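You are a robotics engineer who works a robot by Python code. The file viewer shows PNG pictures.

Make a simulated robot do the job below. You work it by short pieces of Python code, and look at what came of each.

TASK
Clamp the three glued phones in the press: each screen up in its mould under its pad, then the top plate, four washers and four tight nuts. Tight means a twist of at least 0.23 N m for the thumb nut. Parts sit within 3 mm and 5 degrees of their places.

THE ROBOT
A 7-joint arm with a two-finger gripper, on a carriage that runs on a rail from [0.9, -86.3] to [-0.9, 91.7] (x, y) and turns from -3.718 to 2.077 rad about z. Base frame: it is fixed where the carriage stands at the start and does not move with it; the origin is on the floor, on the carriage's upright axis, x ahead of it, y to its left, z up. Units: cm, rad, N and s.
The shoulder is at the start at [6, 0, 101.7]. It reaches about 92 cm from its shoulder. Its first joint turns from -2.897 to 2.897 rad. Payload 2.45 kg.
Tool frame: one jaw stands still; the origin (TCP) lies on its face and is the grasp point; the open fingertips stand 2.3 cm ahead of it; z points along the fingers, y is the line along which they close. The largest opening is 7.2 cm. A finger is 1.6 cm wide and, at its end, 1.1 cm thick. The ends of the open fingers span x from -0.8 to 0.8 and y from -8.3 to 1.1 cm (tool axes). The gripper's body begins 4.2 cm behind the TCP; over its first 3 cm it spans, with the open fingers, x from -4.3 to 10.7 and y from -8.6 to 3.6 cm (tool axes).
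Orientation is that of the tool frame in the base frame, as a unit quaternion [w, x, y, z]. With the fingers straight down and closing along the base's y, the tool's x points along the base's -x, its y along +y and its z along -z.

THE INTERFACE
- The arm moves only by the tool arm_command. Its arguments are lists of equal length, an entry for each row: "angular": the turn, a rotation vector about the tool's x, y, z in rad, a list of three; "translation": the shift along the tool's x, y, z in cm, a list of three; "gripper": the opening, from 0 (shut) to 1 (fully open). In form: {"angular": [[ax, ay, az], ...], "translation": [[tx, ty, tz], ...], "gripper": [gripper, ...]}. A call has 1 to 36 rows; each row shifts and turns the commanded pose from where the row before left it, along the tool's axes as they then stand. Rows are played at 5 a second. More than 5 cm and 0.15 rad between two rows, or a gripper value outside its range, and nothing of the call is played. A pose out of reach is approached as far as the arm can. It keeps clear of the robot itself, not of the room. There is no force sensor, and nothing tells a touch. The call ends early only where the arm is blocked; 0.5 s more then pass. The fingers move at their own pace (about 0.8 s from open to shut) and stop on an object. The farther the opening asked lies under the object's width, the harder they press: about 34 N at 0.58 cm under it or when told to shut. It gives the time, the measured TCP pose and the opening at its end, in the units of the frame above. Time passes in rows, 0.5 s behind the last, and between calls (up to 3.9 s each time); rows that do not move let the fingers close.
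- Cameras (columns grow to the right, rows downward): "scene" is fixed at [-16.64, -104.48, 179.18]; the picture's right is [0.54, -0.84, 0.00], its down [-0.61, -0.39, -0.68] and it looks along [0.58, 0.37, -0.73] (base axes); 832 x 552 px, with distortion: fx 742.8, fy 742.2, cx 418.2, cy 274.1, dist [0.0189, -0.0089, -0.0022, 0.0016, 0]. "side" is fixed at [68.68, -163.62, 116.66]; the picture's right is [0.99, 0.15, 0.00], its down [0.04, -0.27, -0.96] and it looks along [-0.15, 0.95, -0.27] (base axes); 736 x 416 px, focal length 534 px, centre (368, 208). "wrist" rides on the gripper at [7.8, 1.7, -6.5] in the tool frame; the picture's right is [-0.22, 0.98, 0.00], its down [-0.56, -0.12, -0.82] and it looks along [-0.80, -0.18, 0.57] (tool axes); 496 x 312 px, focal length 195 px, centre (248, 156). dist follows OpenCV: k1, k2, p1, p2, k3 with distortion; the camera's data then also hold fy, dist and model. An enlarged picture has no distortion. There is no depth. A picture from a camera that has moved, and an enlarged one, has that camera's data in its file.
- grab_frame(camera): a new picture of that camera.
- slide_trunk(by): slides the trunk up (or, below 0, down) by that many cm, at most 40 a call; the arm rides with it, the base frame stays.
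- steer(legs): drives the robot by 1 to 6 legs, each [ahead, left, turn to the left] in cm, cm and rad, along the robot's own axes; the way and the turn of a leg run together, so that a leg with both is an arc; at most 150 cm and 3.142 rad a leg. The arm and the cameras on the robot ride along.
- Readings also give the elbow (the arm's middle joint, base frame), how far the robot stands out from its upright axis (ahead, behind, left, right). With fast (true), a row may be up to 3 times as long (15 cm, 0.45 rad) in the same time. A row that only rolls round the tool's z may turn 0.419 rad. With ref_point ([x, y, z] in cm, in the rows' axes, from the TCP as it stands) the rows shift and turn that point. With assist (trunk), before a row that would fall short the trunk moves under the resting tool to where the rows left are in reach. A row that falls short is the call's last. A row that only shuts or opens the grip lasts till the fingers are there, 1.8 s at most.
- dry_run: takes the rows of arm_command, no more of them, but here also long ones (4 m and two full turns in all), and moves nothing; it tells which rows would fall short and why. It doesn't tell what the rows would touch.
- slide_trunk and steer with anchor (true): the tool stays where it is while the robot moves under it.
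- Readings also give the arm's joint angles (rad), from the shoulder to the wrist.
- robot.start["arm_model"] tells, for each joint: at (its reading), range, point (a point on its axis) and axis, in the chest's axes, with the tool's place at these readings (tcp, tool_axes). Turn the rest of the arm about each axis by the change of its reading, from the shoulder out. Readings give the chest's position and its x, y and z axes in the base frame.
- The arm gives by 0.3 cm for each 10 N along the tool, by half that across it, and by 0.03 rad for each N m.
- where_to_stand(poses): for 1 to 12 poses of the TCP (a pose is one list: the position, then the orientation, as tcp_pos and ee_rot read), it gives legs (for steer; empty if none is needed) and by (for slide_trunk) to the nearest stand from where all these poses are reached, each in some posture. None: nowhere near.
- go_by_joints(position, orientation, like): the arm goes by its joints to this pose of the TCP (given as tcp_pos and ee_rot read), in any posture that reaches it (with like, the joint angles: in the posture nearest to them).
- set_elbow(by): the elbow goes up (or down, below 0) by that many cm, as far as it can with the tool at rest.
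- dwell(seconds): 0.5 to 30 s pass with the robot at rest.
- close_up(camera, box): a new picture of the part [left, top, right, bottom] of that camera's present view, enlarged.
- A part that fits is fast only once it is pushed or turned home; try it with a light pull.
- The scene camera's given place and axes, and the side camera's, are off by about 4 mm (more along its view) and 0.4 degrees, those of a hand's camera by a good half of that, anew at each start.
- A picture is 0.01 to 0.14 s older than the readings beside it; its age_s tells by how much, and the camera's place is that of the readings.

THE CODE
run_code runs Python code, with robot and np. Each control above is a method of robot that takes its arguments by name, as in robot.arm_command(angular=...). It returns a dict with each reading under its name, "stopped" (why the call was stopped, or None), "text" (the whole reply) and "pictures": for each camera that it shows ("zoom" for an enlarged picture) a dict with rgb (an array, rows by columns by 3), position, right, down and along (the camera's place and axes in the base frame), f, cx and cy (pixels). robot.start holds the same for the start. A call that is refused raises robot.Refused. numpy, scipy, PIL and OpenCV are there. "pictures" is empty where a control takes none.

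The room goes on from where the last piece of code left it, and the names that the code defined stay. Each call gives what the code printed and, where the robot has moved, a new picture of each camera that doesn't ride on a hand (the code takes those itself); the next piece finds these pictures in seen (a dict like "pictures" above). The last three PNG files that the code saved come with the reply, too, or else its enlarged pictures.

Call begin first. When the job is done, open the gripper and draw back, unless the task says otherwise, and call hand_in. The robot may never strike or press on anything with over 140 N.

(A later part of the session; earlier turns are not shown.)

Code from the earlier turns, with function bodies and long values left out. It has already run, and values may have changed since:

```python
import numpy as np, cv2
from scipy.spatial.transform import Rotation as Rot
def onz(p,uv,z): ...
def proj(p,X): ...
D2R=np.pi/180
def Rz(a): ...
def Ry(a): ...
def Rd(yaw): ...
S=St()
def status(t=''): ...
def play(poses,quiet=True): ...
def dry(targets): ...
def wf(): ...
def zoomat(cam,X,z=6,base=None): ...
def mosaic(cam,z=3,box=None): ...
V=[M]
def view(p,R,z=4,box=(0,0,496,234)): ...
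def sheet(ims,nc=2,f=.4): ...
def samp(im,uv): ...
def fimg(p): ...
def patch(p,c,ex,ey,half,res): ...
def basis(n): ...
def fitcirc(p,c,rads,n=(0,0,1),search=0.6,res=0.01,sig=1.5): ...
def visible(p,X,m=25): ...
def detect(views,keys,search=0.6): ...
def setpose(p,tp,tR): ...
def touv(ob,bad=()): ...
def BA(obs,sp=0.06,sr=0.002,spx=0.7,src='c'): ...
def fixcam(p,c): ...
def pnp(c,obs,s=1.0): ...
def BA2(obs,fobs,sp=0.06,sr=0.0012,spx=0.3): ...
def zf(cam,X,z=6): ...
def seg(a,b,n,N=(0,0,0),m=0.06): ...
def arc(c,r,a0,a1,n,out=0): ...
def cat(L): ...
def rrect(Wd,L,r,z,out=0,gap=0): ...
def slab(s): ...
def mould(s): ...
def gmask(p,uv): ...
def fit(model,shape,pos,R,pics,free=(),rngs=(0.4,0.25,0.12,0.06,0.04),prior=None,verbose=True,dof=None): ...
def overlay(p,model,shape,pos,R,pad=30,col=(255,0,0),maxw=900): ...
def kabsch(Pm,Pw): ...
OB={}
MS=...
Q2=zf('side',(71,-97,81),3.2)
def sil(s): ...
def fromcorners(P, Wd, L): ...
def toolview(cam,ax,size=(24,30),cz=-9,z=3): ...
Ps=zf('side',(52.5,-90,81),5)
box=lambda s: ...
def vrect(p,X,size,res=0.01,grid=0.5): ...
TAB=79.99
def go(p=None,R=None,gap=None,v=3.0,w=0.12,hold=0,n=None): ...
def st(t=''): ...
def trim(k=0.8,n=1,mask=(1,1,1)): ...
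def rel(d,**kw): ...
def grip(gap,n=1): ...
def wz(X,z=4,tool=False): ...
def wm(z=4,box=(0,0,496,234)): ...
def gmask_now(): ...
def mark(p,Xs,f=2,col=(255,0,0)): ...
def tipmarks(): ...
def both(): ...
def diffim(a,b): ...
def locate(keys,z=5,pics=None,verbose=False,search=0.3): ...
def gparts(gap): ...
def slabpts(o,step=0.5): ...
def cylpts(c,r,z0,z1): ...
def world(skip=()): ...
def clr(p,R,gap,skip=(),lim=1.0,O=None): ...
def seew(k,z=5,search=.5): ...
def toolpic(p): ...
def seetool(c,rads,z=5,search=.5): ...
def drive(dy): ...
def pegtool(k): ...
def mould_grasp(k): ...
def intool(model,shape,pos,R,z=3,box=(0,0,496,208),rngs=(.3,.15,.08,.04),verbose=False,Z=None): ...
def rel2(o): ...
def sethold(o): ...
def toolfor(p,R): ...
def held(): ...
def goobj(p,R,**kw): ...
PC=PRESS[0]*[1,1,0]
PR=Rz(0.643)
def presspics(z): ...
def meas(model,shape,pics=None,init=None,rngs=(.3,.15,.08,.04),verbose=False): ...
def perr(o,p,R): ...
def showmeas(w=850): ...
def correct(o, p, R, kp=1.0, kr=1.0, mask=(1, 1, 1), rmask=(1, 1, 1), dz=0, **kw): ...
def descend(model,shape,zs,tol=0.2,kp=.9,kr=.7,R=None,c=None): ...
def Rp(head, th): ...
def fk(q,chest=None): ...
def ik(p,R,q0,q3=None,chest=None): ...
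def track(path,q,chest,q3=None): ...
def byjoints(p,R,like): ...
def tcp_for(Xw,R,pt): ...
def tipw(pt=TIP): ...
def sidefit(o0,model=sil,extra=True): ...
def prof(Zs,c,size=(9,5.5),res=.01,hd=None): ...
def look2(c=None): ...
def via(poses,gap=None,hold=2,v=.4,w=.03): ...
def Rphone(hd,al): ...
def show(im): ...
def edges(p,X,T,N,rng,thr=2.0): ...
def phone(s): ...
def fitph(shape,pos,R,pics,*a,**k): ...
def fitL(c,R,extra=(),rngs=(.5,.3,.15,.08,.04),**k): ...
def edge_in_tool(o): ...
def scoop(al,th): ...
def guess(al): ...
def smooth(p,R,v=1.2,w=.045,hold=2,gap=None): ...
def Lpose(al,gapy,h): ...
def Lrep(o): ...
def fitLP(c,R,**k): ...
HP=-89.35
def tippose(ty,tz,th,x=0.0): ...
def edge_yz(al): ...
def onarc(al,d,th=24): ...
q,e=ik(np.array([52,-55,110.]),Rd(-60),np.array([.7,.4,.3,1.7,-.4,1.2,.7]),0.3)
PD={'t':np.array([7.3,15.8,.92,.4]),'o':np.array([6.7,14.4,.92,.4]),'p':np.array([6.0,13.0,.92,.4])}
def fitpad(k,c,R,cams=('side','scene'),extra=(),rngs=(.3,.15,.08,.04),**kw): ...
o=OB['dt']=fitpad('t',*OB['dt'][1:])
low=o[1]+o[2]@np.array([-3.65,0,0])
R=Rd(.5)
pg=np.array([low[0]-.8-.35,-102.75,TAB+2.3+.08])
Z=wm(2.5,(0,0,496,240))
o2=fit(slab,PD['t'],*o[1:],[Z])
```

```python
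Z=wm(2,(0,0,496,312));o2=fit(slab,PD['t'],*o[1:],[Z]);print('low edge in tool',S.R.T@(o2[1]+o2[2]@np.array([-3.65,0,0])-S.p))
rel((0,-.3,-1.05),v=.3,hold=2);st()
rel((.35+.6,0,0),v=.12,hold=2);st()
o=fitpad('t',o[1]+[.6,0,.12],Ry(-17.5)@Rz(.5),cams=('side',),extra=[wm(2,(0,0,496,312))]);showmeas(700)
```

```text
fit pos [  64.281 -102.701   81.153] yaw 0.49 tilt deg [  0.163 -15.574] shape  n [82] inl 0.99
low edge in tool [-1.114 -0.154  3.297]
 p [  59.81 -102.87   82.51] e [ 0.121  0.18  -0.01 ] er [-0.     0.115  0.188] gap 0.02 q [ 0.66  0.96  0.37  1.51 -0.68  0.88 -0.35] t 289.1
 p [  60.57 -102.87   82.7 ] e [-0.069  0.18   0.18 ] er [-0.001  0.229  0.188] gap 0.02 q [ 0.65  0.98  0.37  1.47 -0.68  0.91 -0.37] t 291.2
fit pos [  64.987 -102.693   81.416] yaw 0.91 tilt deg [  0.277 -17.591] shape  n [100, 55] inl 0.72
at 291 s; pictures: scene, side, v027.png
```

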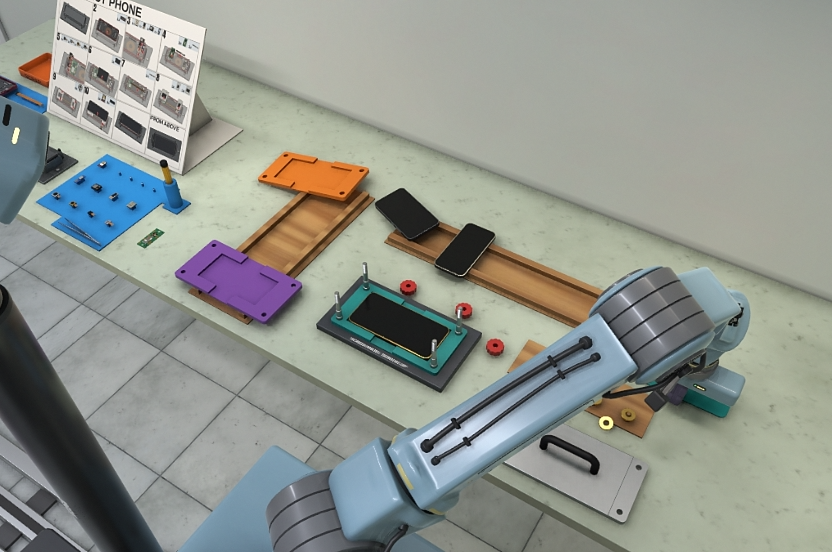

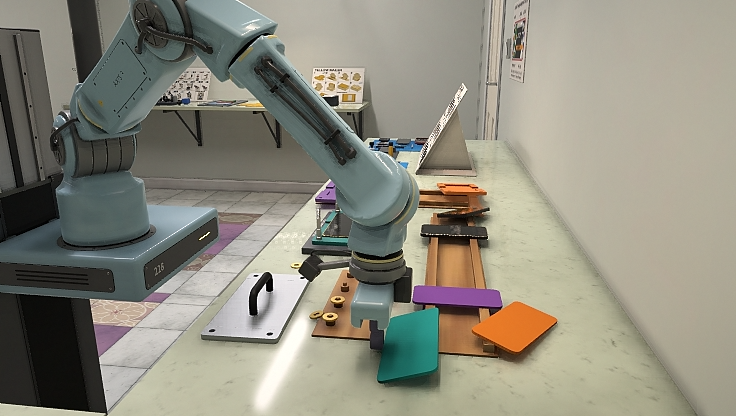

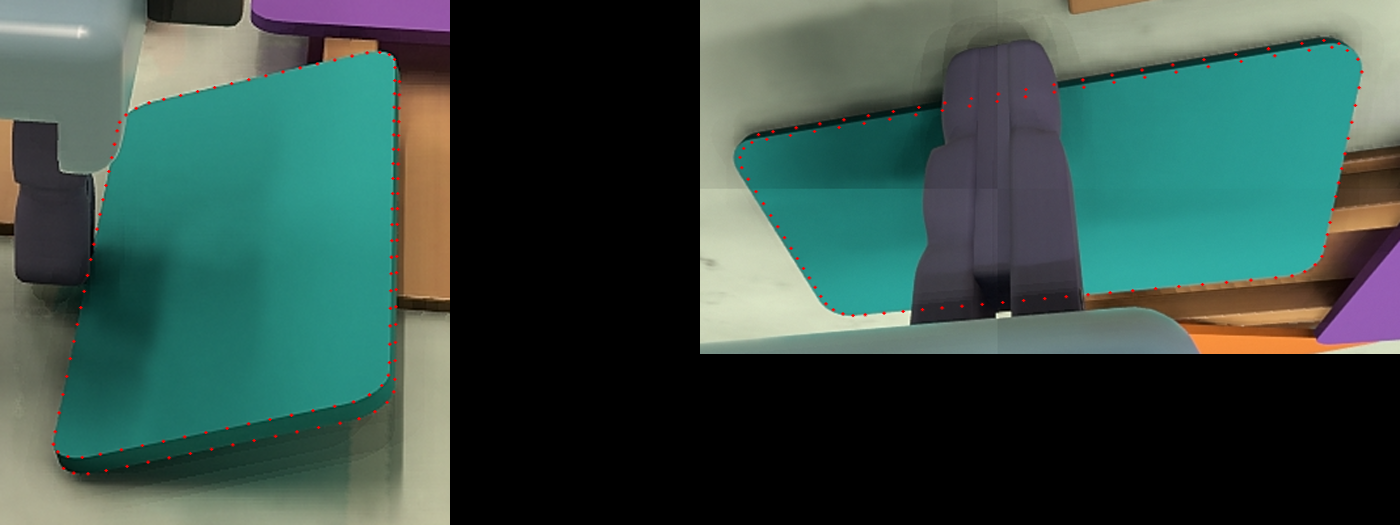

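```python
rel((-.1,0,0),v=.1);rel((0,0,-.2),v=.1);rel((.8,0,0),v=.12,hold=2);st();rel((-.5,0,.1),v=.25);rel((0,0,12),v=2)
go((60,-90,100),Rd(-60),gap=7.22,hold=1)
o=OB['dt']=fitpad('t',o[1]+[.65,0,.15],Ry(-20.2)@Rz(.9),rngs=(.5,.3,.15,.08,.04));showmeas(700)
def ext(o,R):
    s,p,Ro=o;P=np.array([(x,0,z) for x in(-s[0]/2,s[0]/2) for z in(0,-s[3])])@Ro.T+p;return P,P@R[:,1]
yaw=np.arctan2(-o[2][0,1],o[2][1,1])/D2R;R=Rd(-90+yaw);P,e=ext(o,R);print(yaw,P,e.max()-e.min())
```

```text
p [  61.28 -102.94   82.25] e [-0.059  0.11  -0.07 ] er [-0.001  0.229  0.188] gap 0.02 q [ 0.64  0.99  0.37  1.44 -0.68  0.92 -0.37] t 294.3
fit pos [  65.563 -102.793   81.62 ] yaw 0.66 tilt deg [  0.198 -19.953] shape  n [113, 104] inl 0.96
0.6525137969731067 [[  62.142 -102.833   80.349]
 [  62.281 -102.832   79.974]
 [  68.985 -102.754   82.892]
 [  69.124 -102.752   82.517]] 6.982312418050832
at 299 s; pictures: scene, side, v028.png
```

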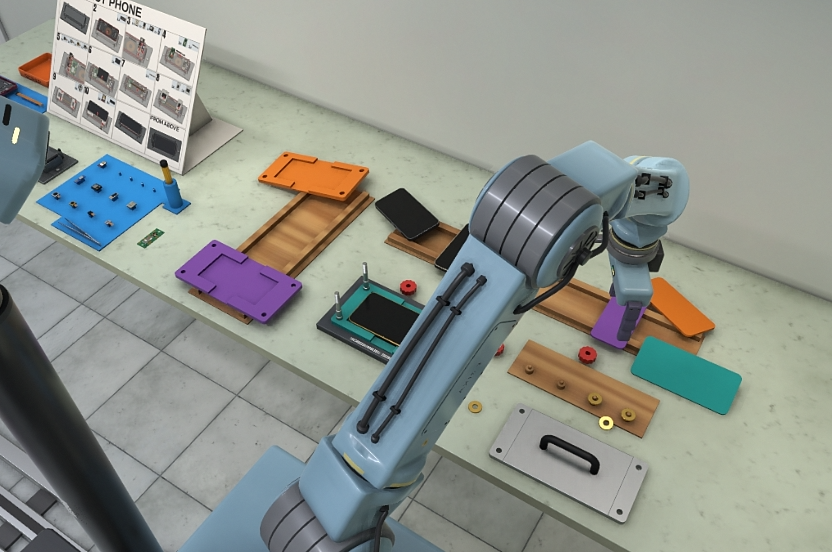

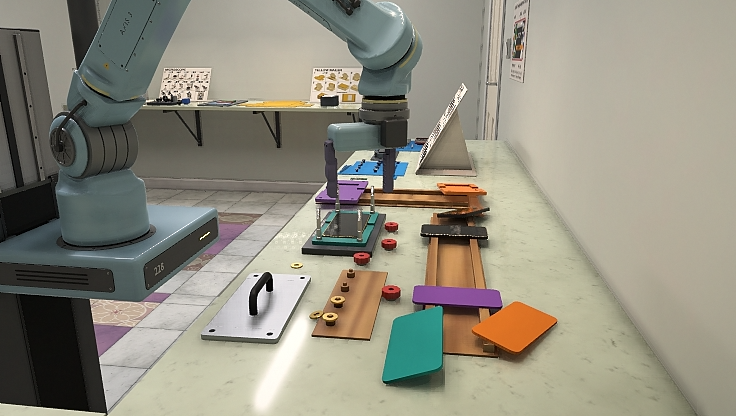

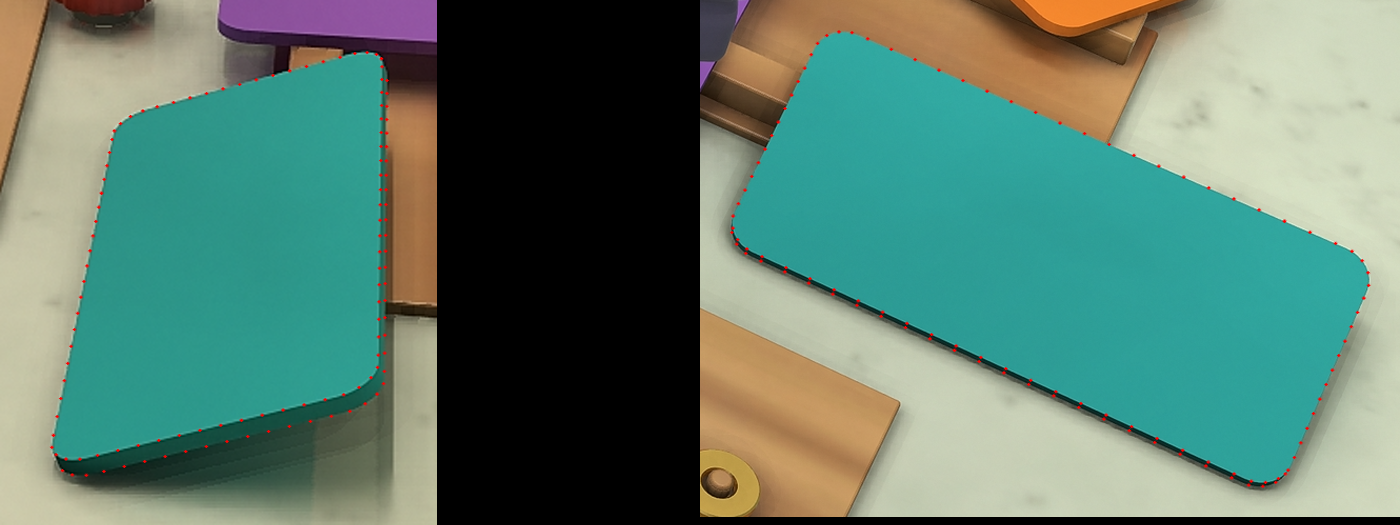

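```python
print('rack end',onz(Q2,(292,293),80.3),onz(Q2,(499,304),80.3))
pg=P[3]*[1,1,0]+[0,0,TAB+2.3+.03]+R[:,1]*.11-R[:,0]*1.75
def padrel(k,o0):
    Z=wm(3,(0,0,496,208));o=fit(slab,PD[k],o0[1],o0[2],[Z],rngs=(.35,.2,.1,.05),verbose=False);S.Z=Z;S.o=o
    Pt=(ext(o,S.R)[0]-S.p)@S.R;yw=np.arctan2((S.R.T@o[2][:,1])[1],(S.R.T@o[2][:,1])[0])/D2R
    print('edges y',Pt[:,1].min().round(3),Pt[:,1].max().round(3),'z',Pt[:,2].round(2),'x',Pt[:,0].mean().round(2),'yaw',round(yw,2),'gap',S.gap);return Pt,yw
go(pg+[0,0,12],R);go(pg+[0,0,3.6],v=1.2,hold=2);st()
for dz in (-.5,-1.0,-1.0):
    Pt,yw=padrel('t',OB['dt']);c=(Pt[:,1].min()+Pt[:,1].max())/2+7.22/2
    assert abs(c)<.4
    go(S.tp+S.tR[:,1]*c*.9+[0,0,dz],S.tR@Rz(yw*.6),v=.25,hold=2)
Pt,yw=padrel('t',OB['dt']);st()
show(sheet([overlay(S.Z,slab,*S.o,maxw=900),zf('side',pg+[-3.5,0,-1],4)],2,1))
```

```text
rack end [  68.005 -103.154   80.3  ] [  76.055 -102.76    80.3  ]
 p [  69.33 -104.38   85.98] e [0.076 0.121 0.06 ] er [-0.08  -0.244 -0.004] gap 7.18 q [ 0.43  1.09  0.08  1.   -0.42  1.24  0.86] t 302.9
edges y -7.193 -0.198 z [5.68 6.05 3.18 3.55] x 1.54 yaw 0.3 gap 7.18
edges y -7.19 -0.197 z [5.11 5.49 2.6  2.98] x 1.58 yaw 0.3 gap 7.18
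edges y -7.051 -0.059 z [4.07 4.44 1.56 1.93] x 1.59 yaw 0.23 gap 7.18
edges y -7.054 -0.064 z [3.07 3.45 0.55 0.93] x 1.57 yaw -0.29 gap 7.18
 p [  69.09 -104.4    83.49] e [-0.061  0.102  0.07 ] er [0.    0.    0.011] gap 7.18 q [ 0.43  1.13  0.08  1.01 -0.4   1.18  0.88] t 307.0
at 307 s; pictures: scene, side, v029.png
```

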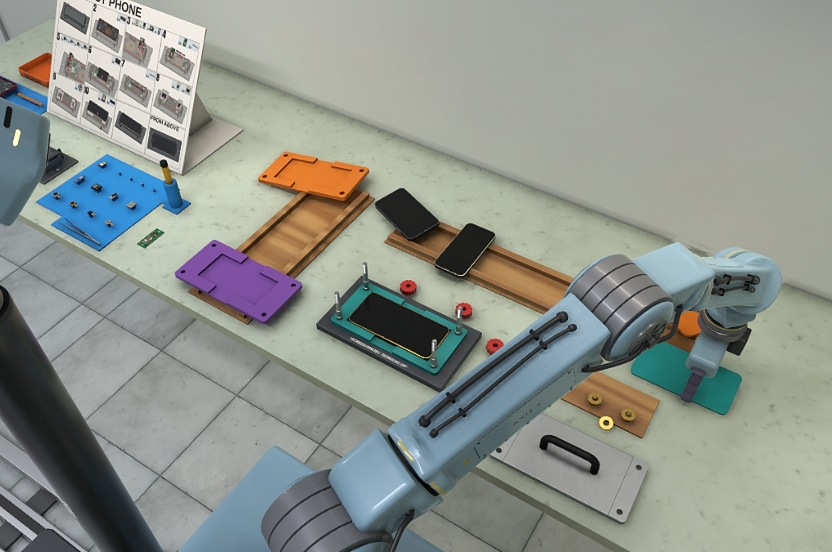

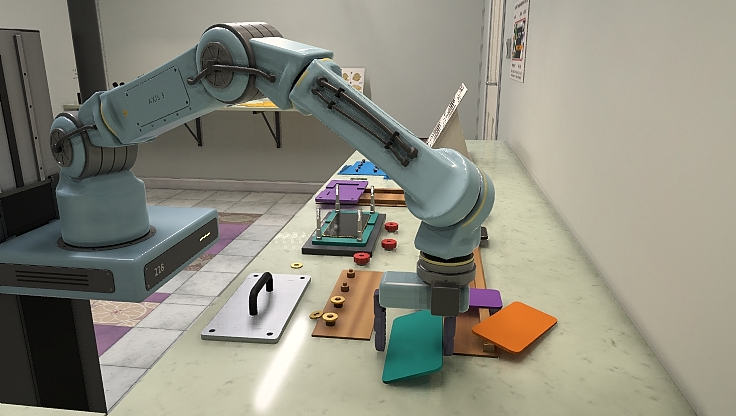

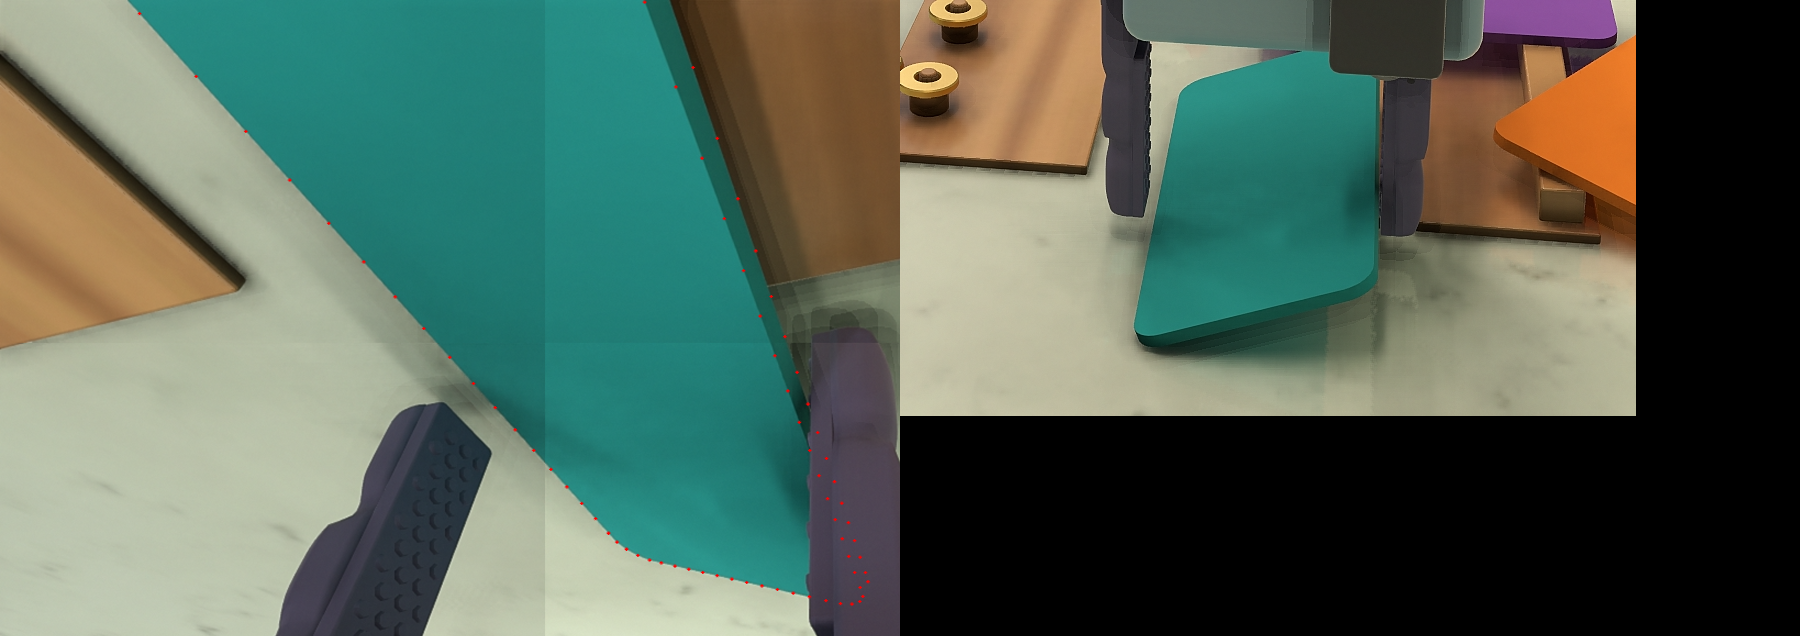

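```python
rel(S.tR[:,1]*.02+[0,0,-.65],v=.2,hold=2);Pt,yw=padrel('t',OB['dt'])
rel((0,0,-(Pt[1,2]-2.33)),v=.15,hold=2);Pt,yw=padrel('t',OB['dt'])
assert Pt[1,2]<2.42
print(grip(6.7,3));Pt,yw=padrel('t',OB['dt']);sethold(S.o)
rel((0,0,1.0),v=.2,hold=2);Pt,yw=padrel('t',(0,)+held());st()
robot.dwell(seconds=3);Pt,yw=padrel('t',(0,)+held())
show(sheet([overlay(S.Z,slab,*S.o,maxw=900),zf('side',pg+[-3.5,0,-1],4)],2,1))
```

```text
edges y -7.073 -0.07 z [2.49 2.87 0.02 0.39] x 1.53 yaw -0.32 gap 7.18
edges y -7.134 -0.134 z [ 2.04  2.42 -0.44 -0.07] x 1.58 yaw -0.29 gap 7.18
6.91
edges y -7.001 -0.014 z [ 2.04  2.41 -0.49 -0.11] x 1.61 yaw -0.5 gap 6.91
edges y -7.002 -0.015 z [ 2.04  2.42 -0.48 -0.11] x 1.6 yaw -0.48 gap 6.91
 p [  69.15 -104.35   83.32] e [-0.021  0.152  0.091] er [0.    0.    0.011] gap 6.91 q [ 0.43  1.13  0.07  1.01 -0.4   1.18  0.88] t 312.1
edges y -7.002 -0.014 z [ 2.04  2.42 -0.48 -0.11] x 1.6 yaw -0.47 gap 6.91
at 315 s; pictures: scene, side, v030.png
```

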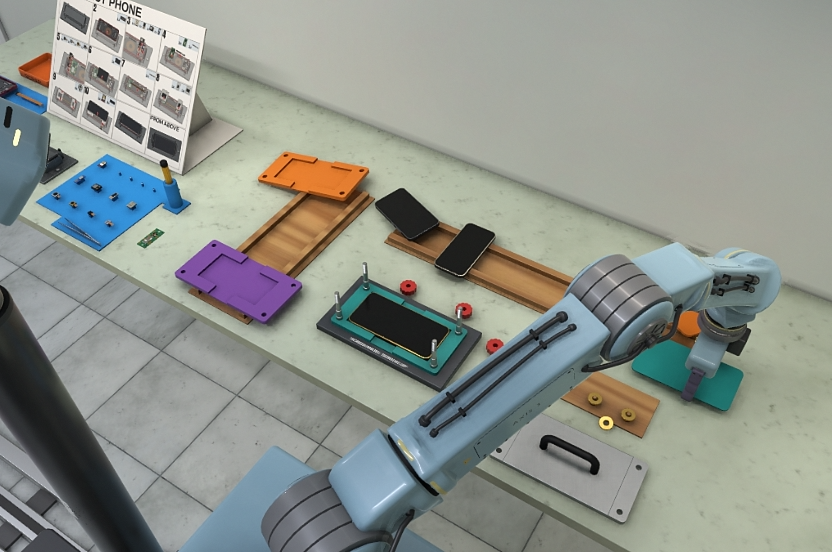

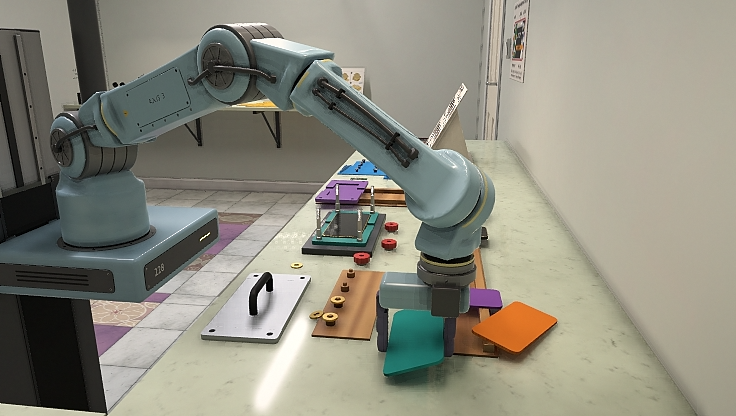

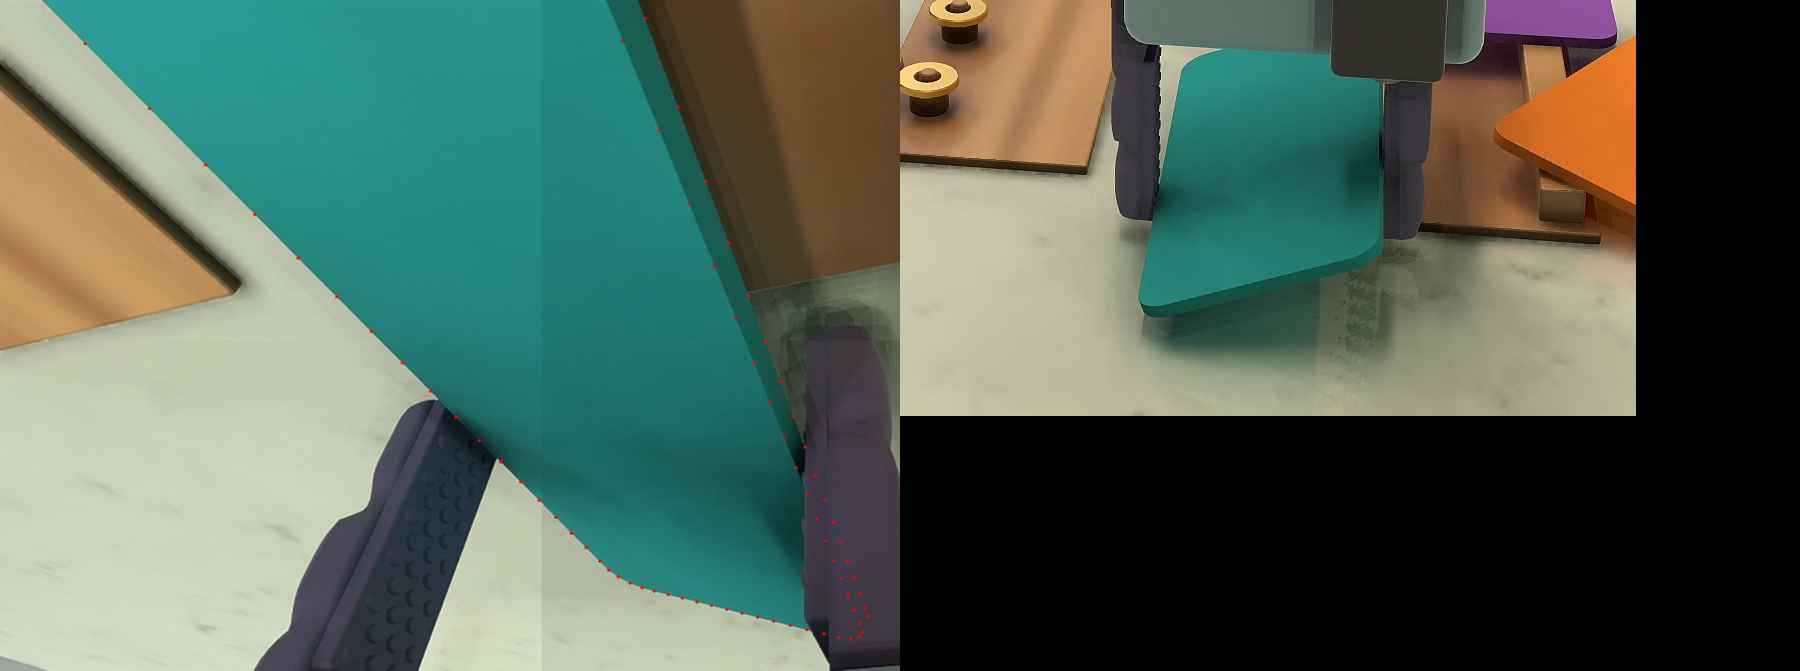

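```python
sethold(S.o);smooth(S.tp+[0,0,6],S.tR,v=1.2);smooth((56,-95,98),Rd(-89.4),v=2.5,w=.08)
drive(38);st()
LOW=np.array([-3.65,0,-.4]);PHZ=82.54;cL=OB['hL'][1]*[1,1,0];RL=Rz(.68)
def padpose(h,tilt=20.2):
    R=RL@Ry(-tilt);return cL+RL@np.array([-3.65+.03,0,PHZ+h])-R@LOW,R
def padrep(o):
    l=RL.T@(o[1]+o[2]@LOW-cL)+[3.65,0,-PHZ];e=Rot.from_matrix(RL.T@o[2]).as_euler('ZXY',degrees=True);print('low edge',l,'yaw,pitch,roll',e);return l,e
p,R=padpose(8);smooth(*toolfor(p,R),v=2);print(clr(*toolfor(*padpose(0)),7.2,skip=['hL','dt','mt','base']))
o=fitpad('t',*held(),verbose=False);padrep(o)
correct(o,*padpose(8),kp=.9,kr=.6,dz=-5,v=1);o=fitpad('t',*held(),verbose=False);padrep(o)
correct(o,*padpose(.8),kp=.9,kr=.6,v=.6);o=fitpad('t',*held(),verbose=False);padrep(o);showmeas(700)
```

```text
carriage [0.05, -40.52, -0.001] [0.41, -39.81, 101.88] None
 p [ 55.6  -57.07  98.09] e [0. 0. 0.] er [0. 0. 0.] gap 6.91 q [ 0.4   0.56  0.09  1.71 -0.34  1.01  1.01] t 323.8
{}
low edge [0.113 0.085 8.053] yaw,pitch,roll [  0.117  -0.441 -20.213]
low edge [-0.092 -0.139  2.914] yaw,pitch,roll [  0.147  -0.446 -20.201]
low edge [0.043 0.029 1.081] yaw,pitch,roll [  0.126   0.245 -20.43 ]
at 329 s; pictures: scene, side, v031.png
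```

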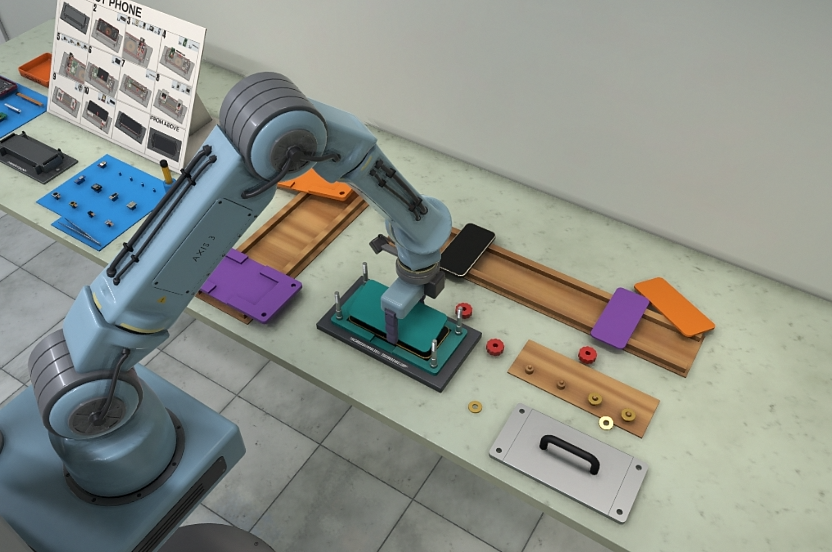

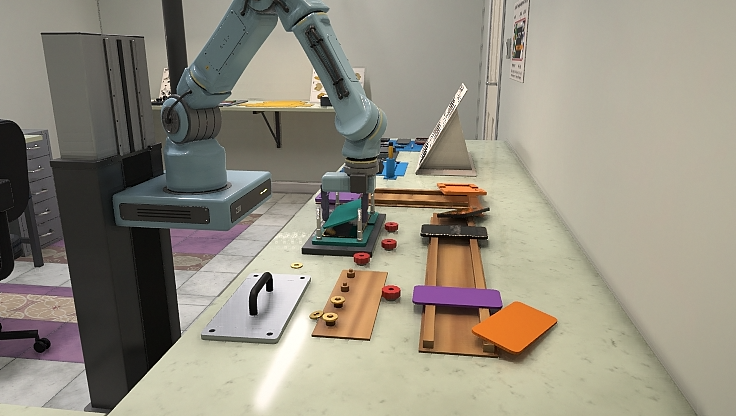

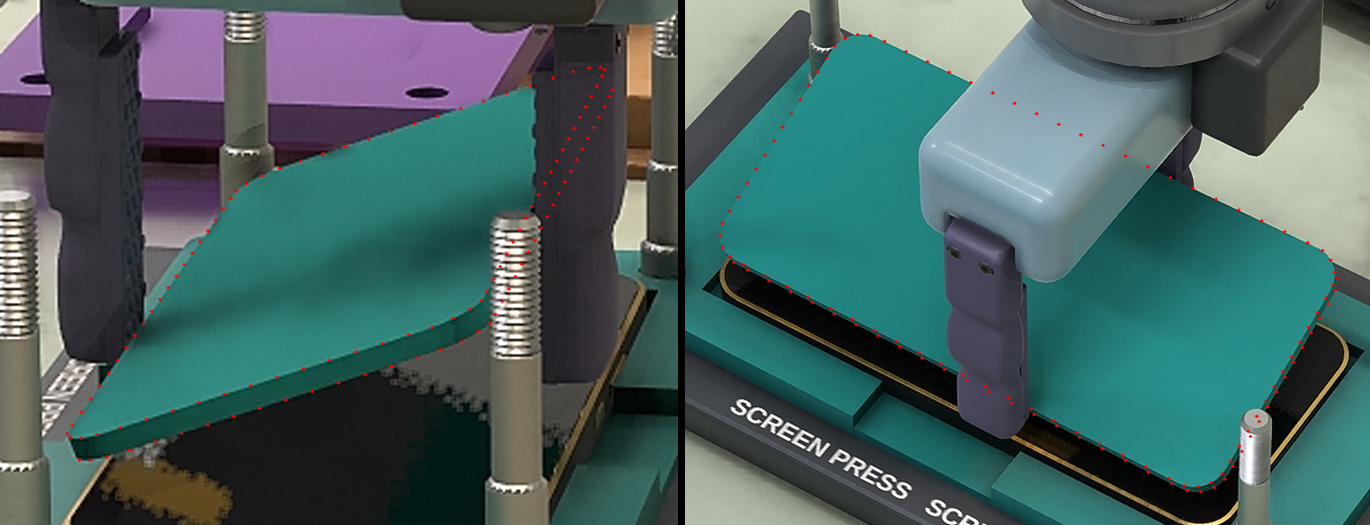

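```python
for h in (.35,.0):
    p,R=padpose(h);correct(o,p+[.04,0,0],R,kp=.8,kr=.3,v=.2);o=fitpad('t',*held(),verbose=False);l,e=padrep(o)
if l[2]>.05: rel((0,0,-l[2]),v=.1,hold=2);o=fitpad('t',*held(),verbose=False);l,e=padrep(o)
print(grip(7.22,4));
def refit_tilt():
    best=None
    for t in (20,16,12,8,4,0):
        p,R=padpose(0,t);pics=S.pics
        oo=fit(slab,PD['t'],p,R,pics,rngs=(.3,.15,.08,.04),verbose=False);P,T,N=slab(PD['t']);n=0
        for q in pics:
            idx,uv,nn,z=edges(q,P@oo[2].T+oo[1],T@oo[2].T,N@oo[2].T,.04);n+=(np.abs(((proj(q,P[idx]@oo[2].T+oo[1])-uv)*nn).sum(1))<.7).sum()
        if best is None or n>best[0]: best=(n,oo)
    S.o=best[1];return best[1]
fitpad('t',*held(),verbose=False);o=refit_tilt();padrep(o);showmeas(700)
```

```text
low edge [ 0.15  -0.082  0.463] yaw,pitch,roll [  0.146   0.21  -20.449]
low edge [0.103 0.03  0.088] yaw,pitch,roll [ -0.162   0.029 -20.258]
low edge [ 0.043 -0.002 -0.002] yaw,pitch,roll [ -0.185   0.031 -20.237]
7.17
low edge [-0.219  0.083 -0.015] yaw,pitch,roll [ -1.375   0.159 -12.798]
at 333 s; pictures: scene, side, v032.png
```

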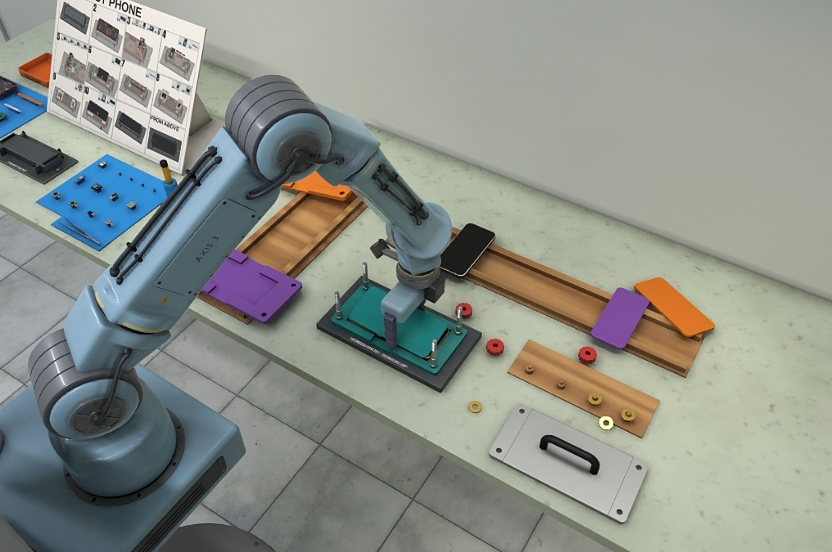

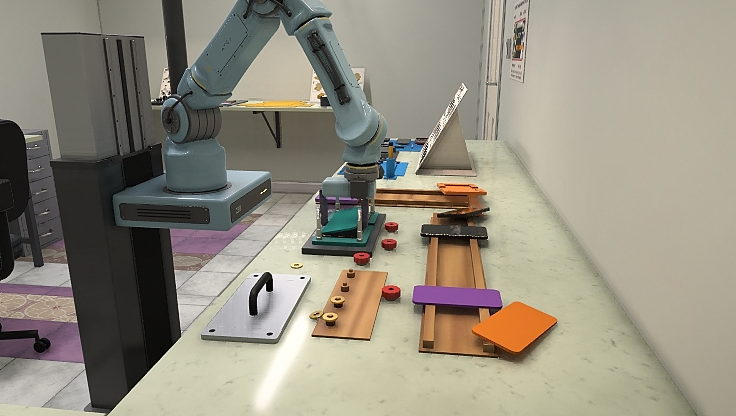

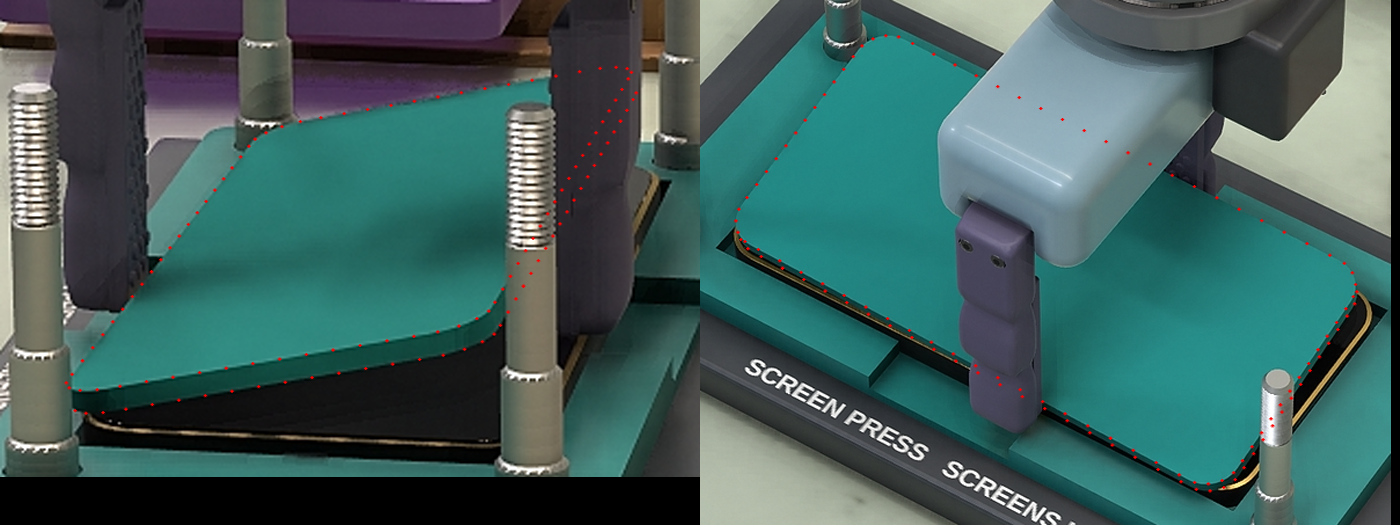

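```python
sethold(o)
p,R=padpose(0,12.8);correct(o,p+[.08,0,0],R,kp=1,kr=1,mask=(1,1,0),rmask=(0,0,1),v=.08,w=.005)
fitpad('t',*held(),verbose=False);o=S.o;padrep(o)
rel((0,0,.4),v=.08,hold=2);fitpad('t',*held(),verbose=False);o=refit_tilt();padrep(o);st();showmeas(700)
```

```text
low edge [ 0.037  0.069 -0.014] yaw,pitch,roll [  0.183  -0.038 -12.72 ]
low edge [-0.086  0.154 -0.085] yaw,pitch,roll [ -1.252  -0.384 -16.026]
 p [ 52.3  -60.18  85.31] e [ 0.099  0.099 -0.009] er [-0.132 -0.044  0.118] gap 7.17 q [ 0.46  0.74  0.06  1.86 -0.24  0.64  1.03] t 336.2
at 336 s; pictures: scene, side, v033.png
```

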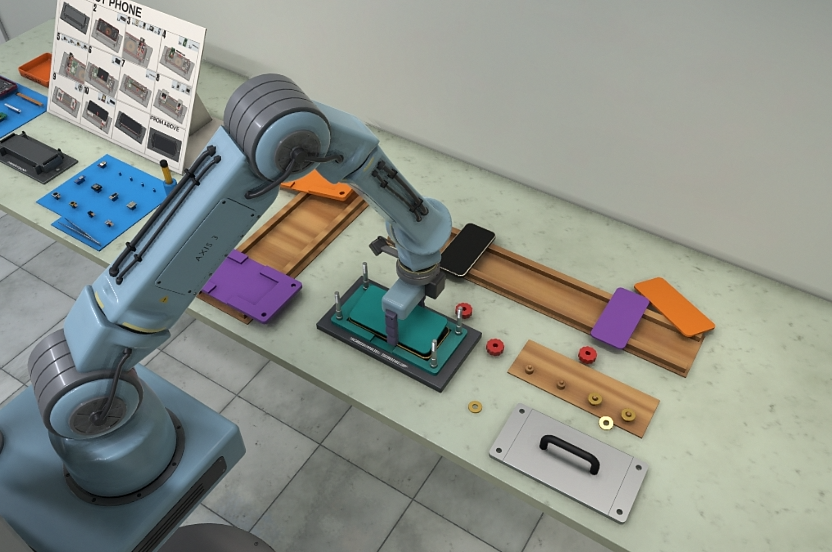

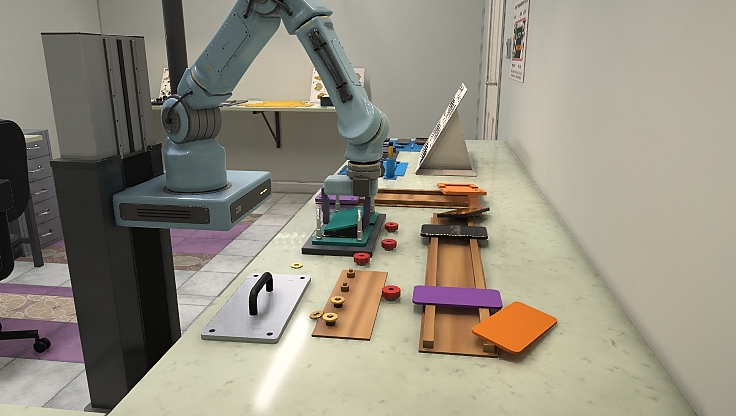

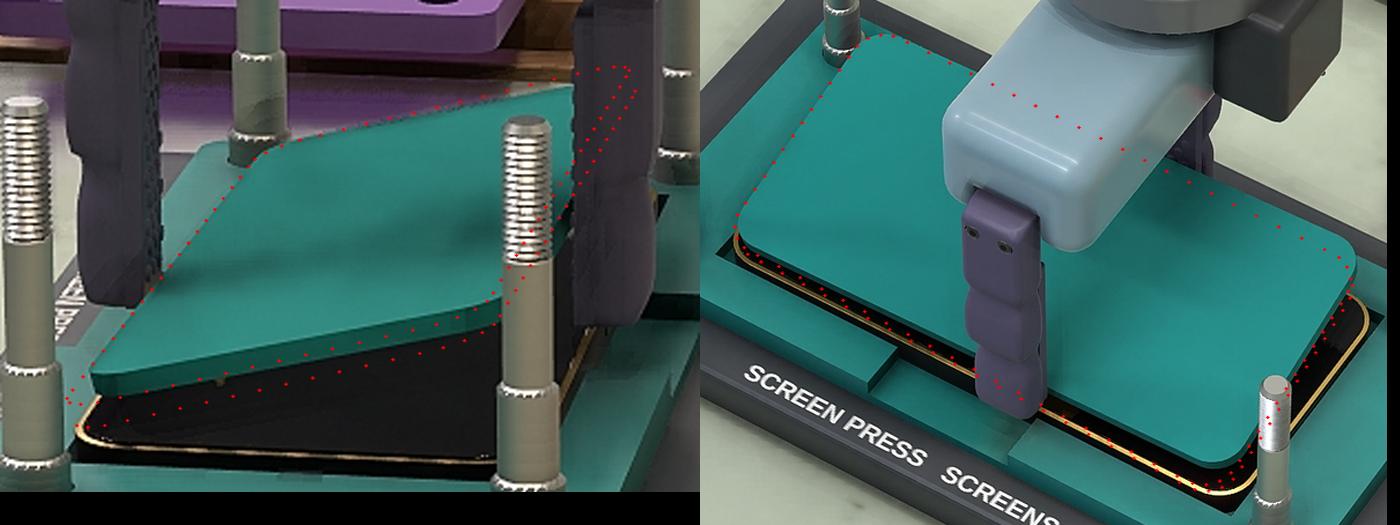

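```python
o=fitpad('t',*held());padrep(o);Pt,yw=padrel('t',o);Zw=S.Z
Z1=wz((0,-7.2,2.1),6,True);Z2=wz((0,0,.7),6,True)
show(sheet([overlay(S.pics[0],slab,*o,maxw=700),Z1,Z2],3,1))
```

```text
fit pos [ 48.531 -58.675  84.019] yaw 1.03 tilt deg [ -1.912 -13.283] shape  n [94, 103] inl 0.75
low edge [0.144 0.103 0.245] yaw,pitch,roll [ -0.151  -2.091 -13.387]
edges y -7.058 0.119 z [1.89 2.27 0.12 0.51] x 3.63 yaw -0.11 gap 7.17
at 336 s; pictures: v034.png
```

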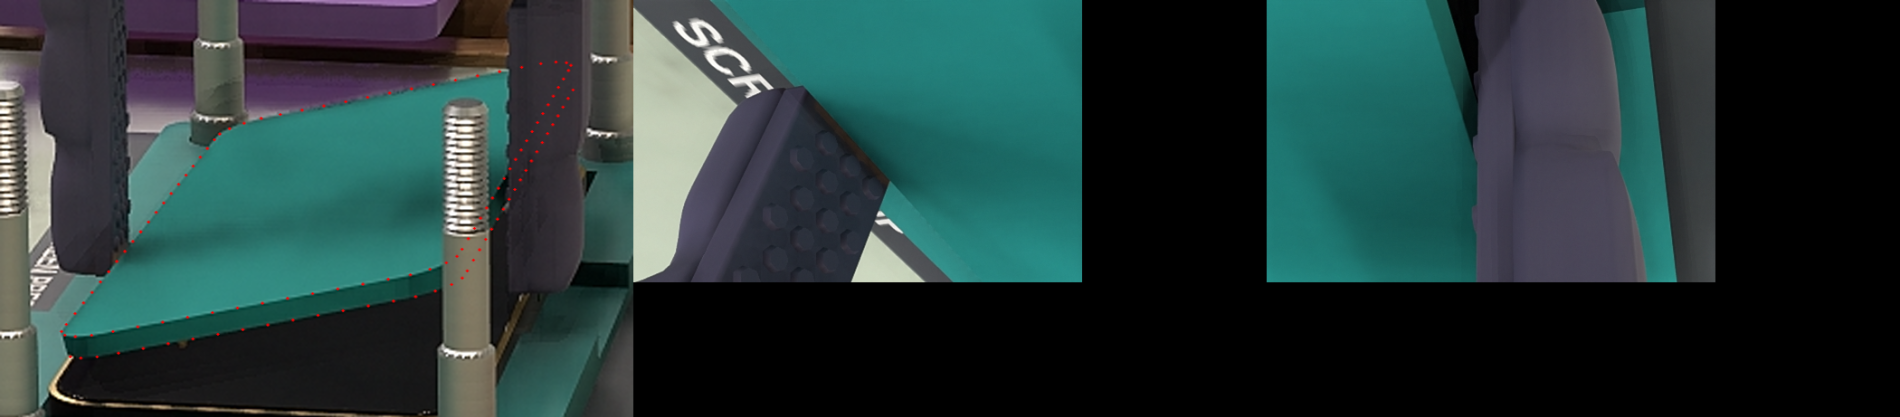

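```python
for i in range(3):
    a=grip(6.6,1);b=grip(7.22,3);Zs=zf('side',cL+[0,0,83.5],6)
    oo=fit(slab,PD['t'],o[1],o[2],[Zs,zf('scene',cL+[0,0,83.5],5.5)],rngs=(.3,.15,.08,.04));print(a,b);l,e=padrep(oo)
    if abs(e[2]+13.3)>1.5 or abs(l[2]-.245)>.2: break
show(sheet([overlay(Zs,slab,*oo,maxw=700),zf('scene',cL+[0,0,83.5],5.5)],2,1))
```

```text
fit pos [ 48.501 -58.736  83.895] yaw 0.44 tilt deg [ -0.824 -13.671] shape  n [98, 102] inl 0.86
7.03 7.19
low edge [0.123 0.086 0.096] yaw,pitch,roll [ -0.457  -0.903 -13.801]
fit pos [ 48.381 -58.726  83.922] yaw -0.07 tilt deg [ -0.907 -14.637] shape  n [59, 71] inl 0.43
7.05 7.22
low edge [0.025 0.129 0.062] yaw,pitch,roll [ -0.978  -0.859 -14.805]
at 339 s; pictures: scene, side, v035.png
```

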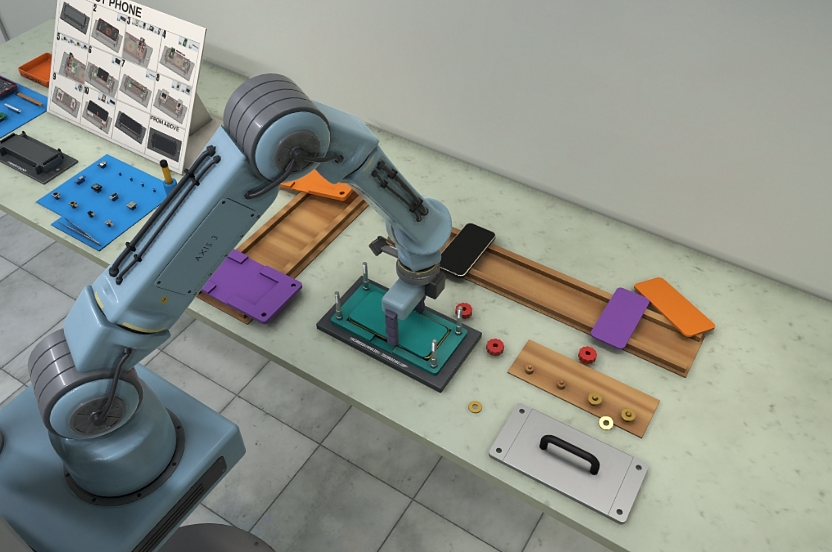

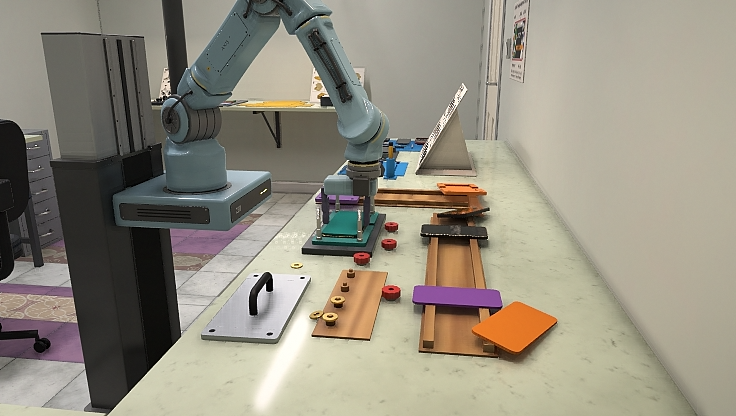

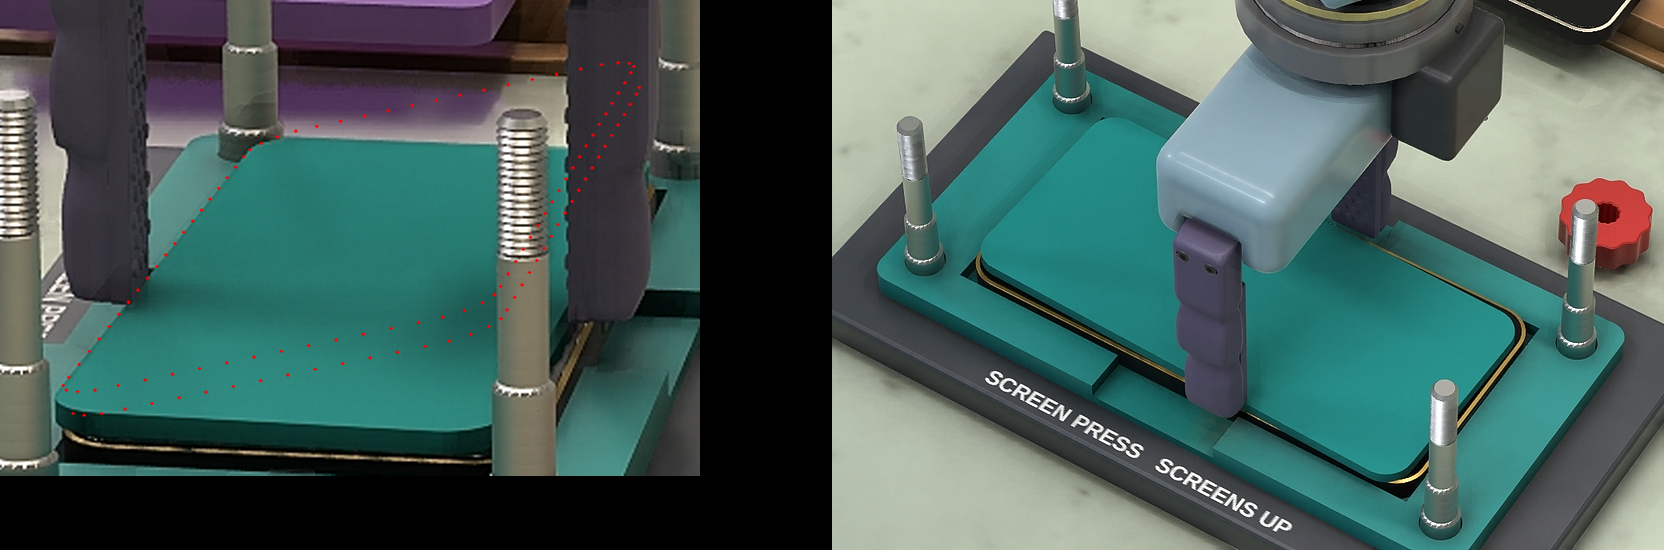

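```python
rel((0,0,2),v=.6);rel((0,0,10),v=2);go((52,-40,100),hold=1)
o=OB['dt']=fitpad('t',cL+[-.2,0,82.94],RL@Rz(-1),rngs=(.4,.25,.15,.08,.04))
print('pad vs press',PR.T@(o[1]-PC),np.arctan2(o[2][1,0],o[2][0,0])/D2R-.643,'vs phone',PR.T@(o[1]-OB['hL'][1]));showmeas(800)
```

```text
fit pos [ 48.449 -58.787  82.923] yaw -0.99 tilt deg [-0.007  0.039] shape  n [117, 118] inl 0.76
pad vs press [-0.136 -0.006 82.923] -1.632508564757798 vs phone [-0.131  0.028  0.39 ]
at 344 s; pictures: scene, side, v036.png
```

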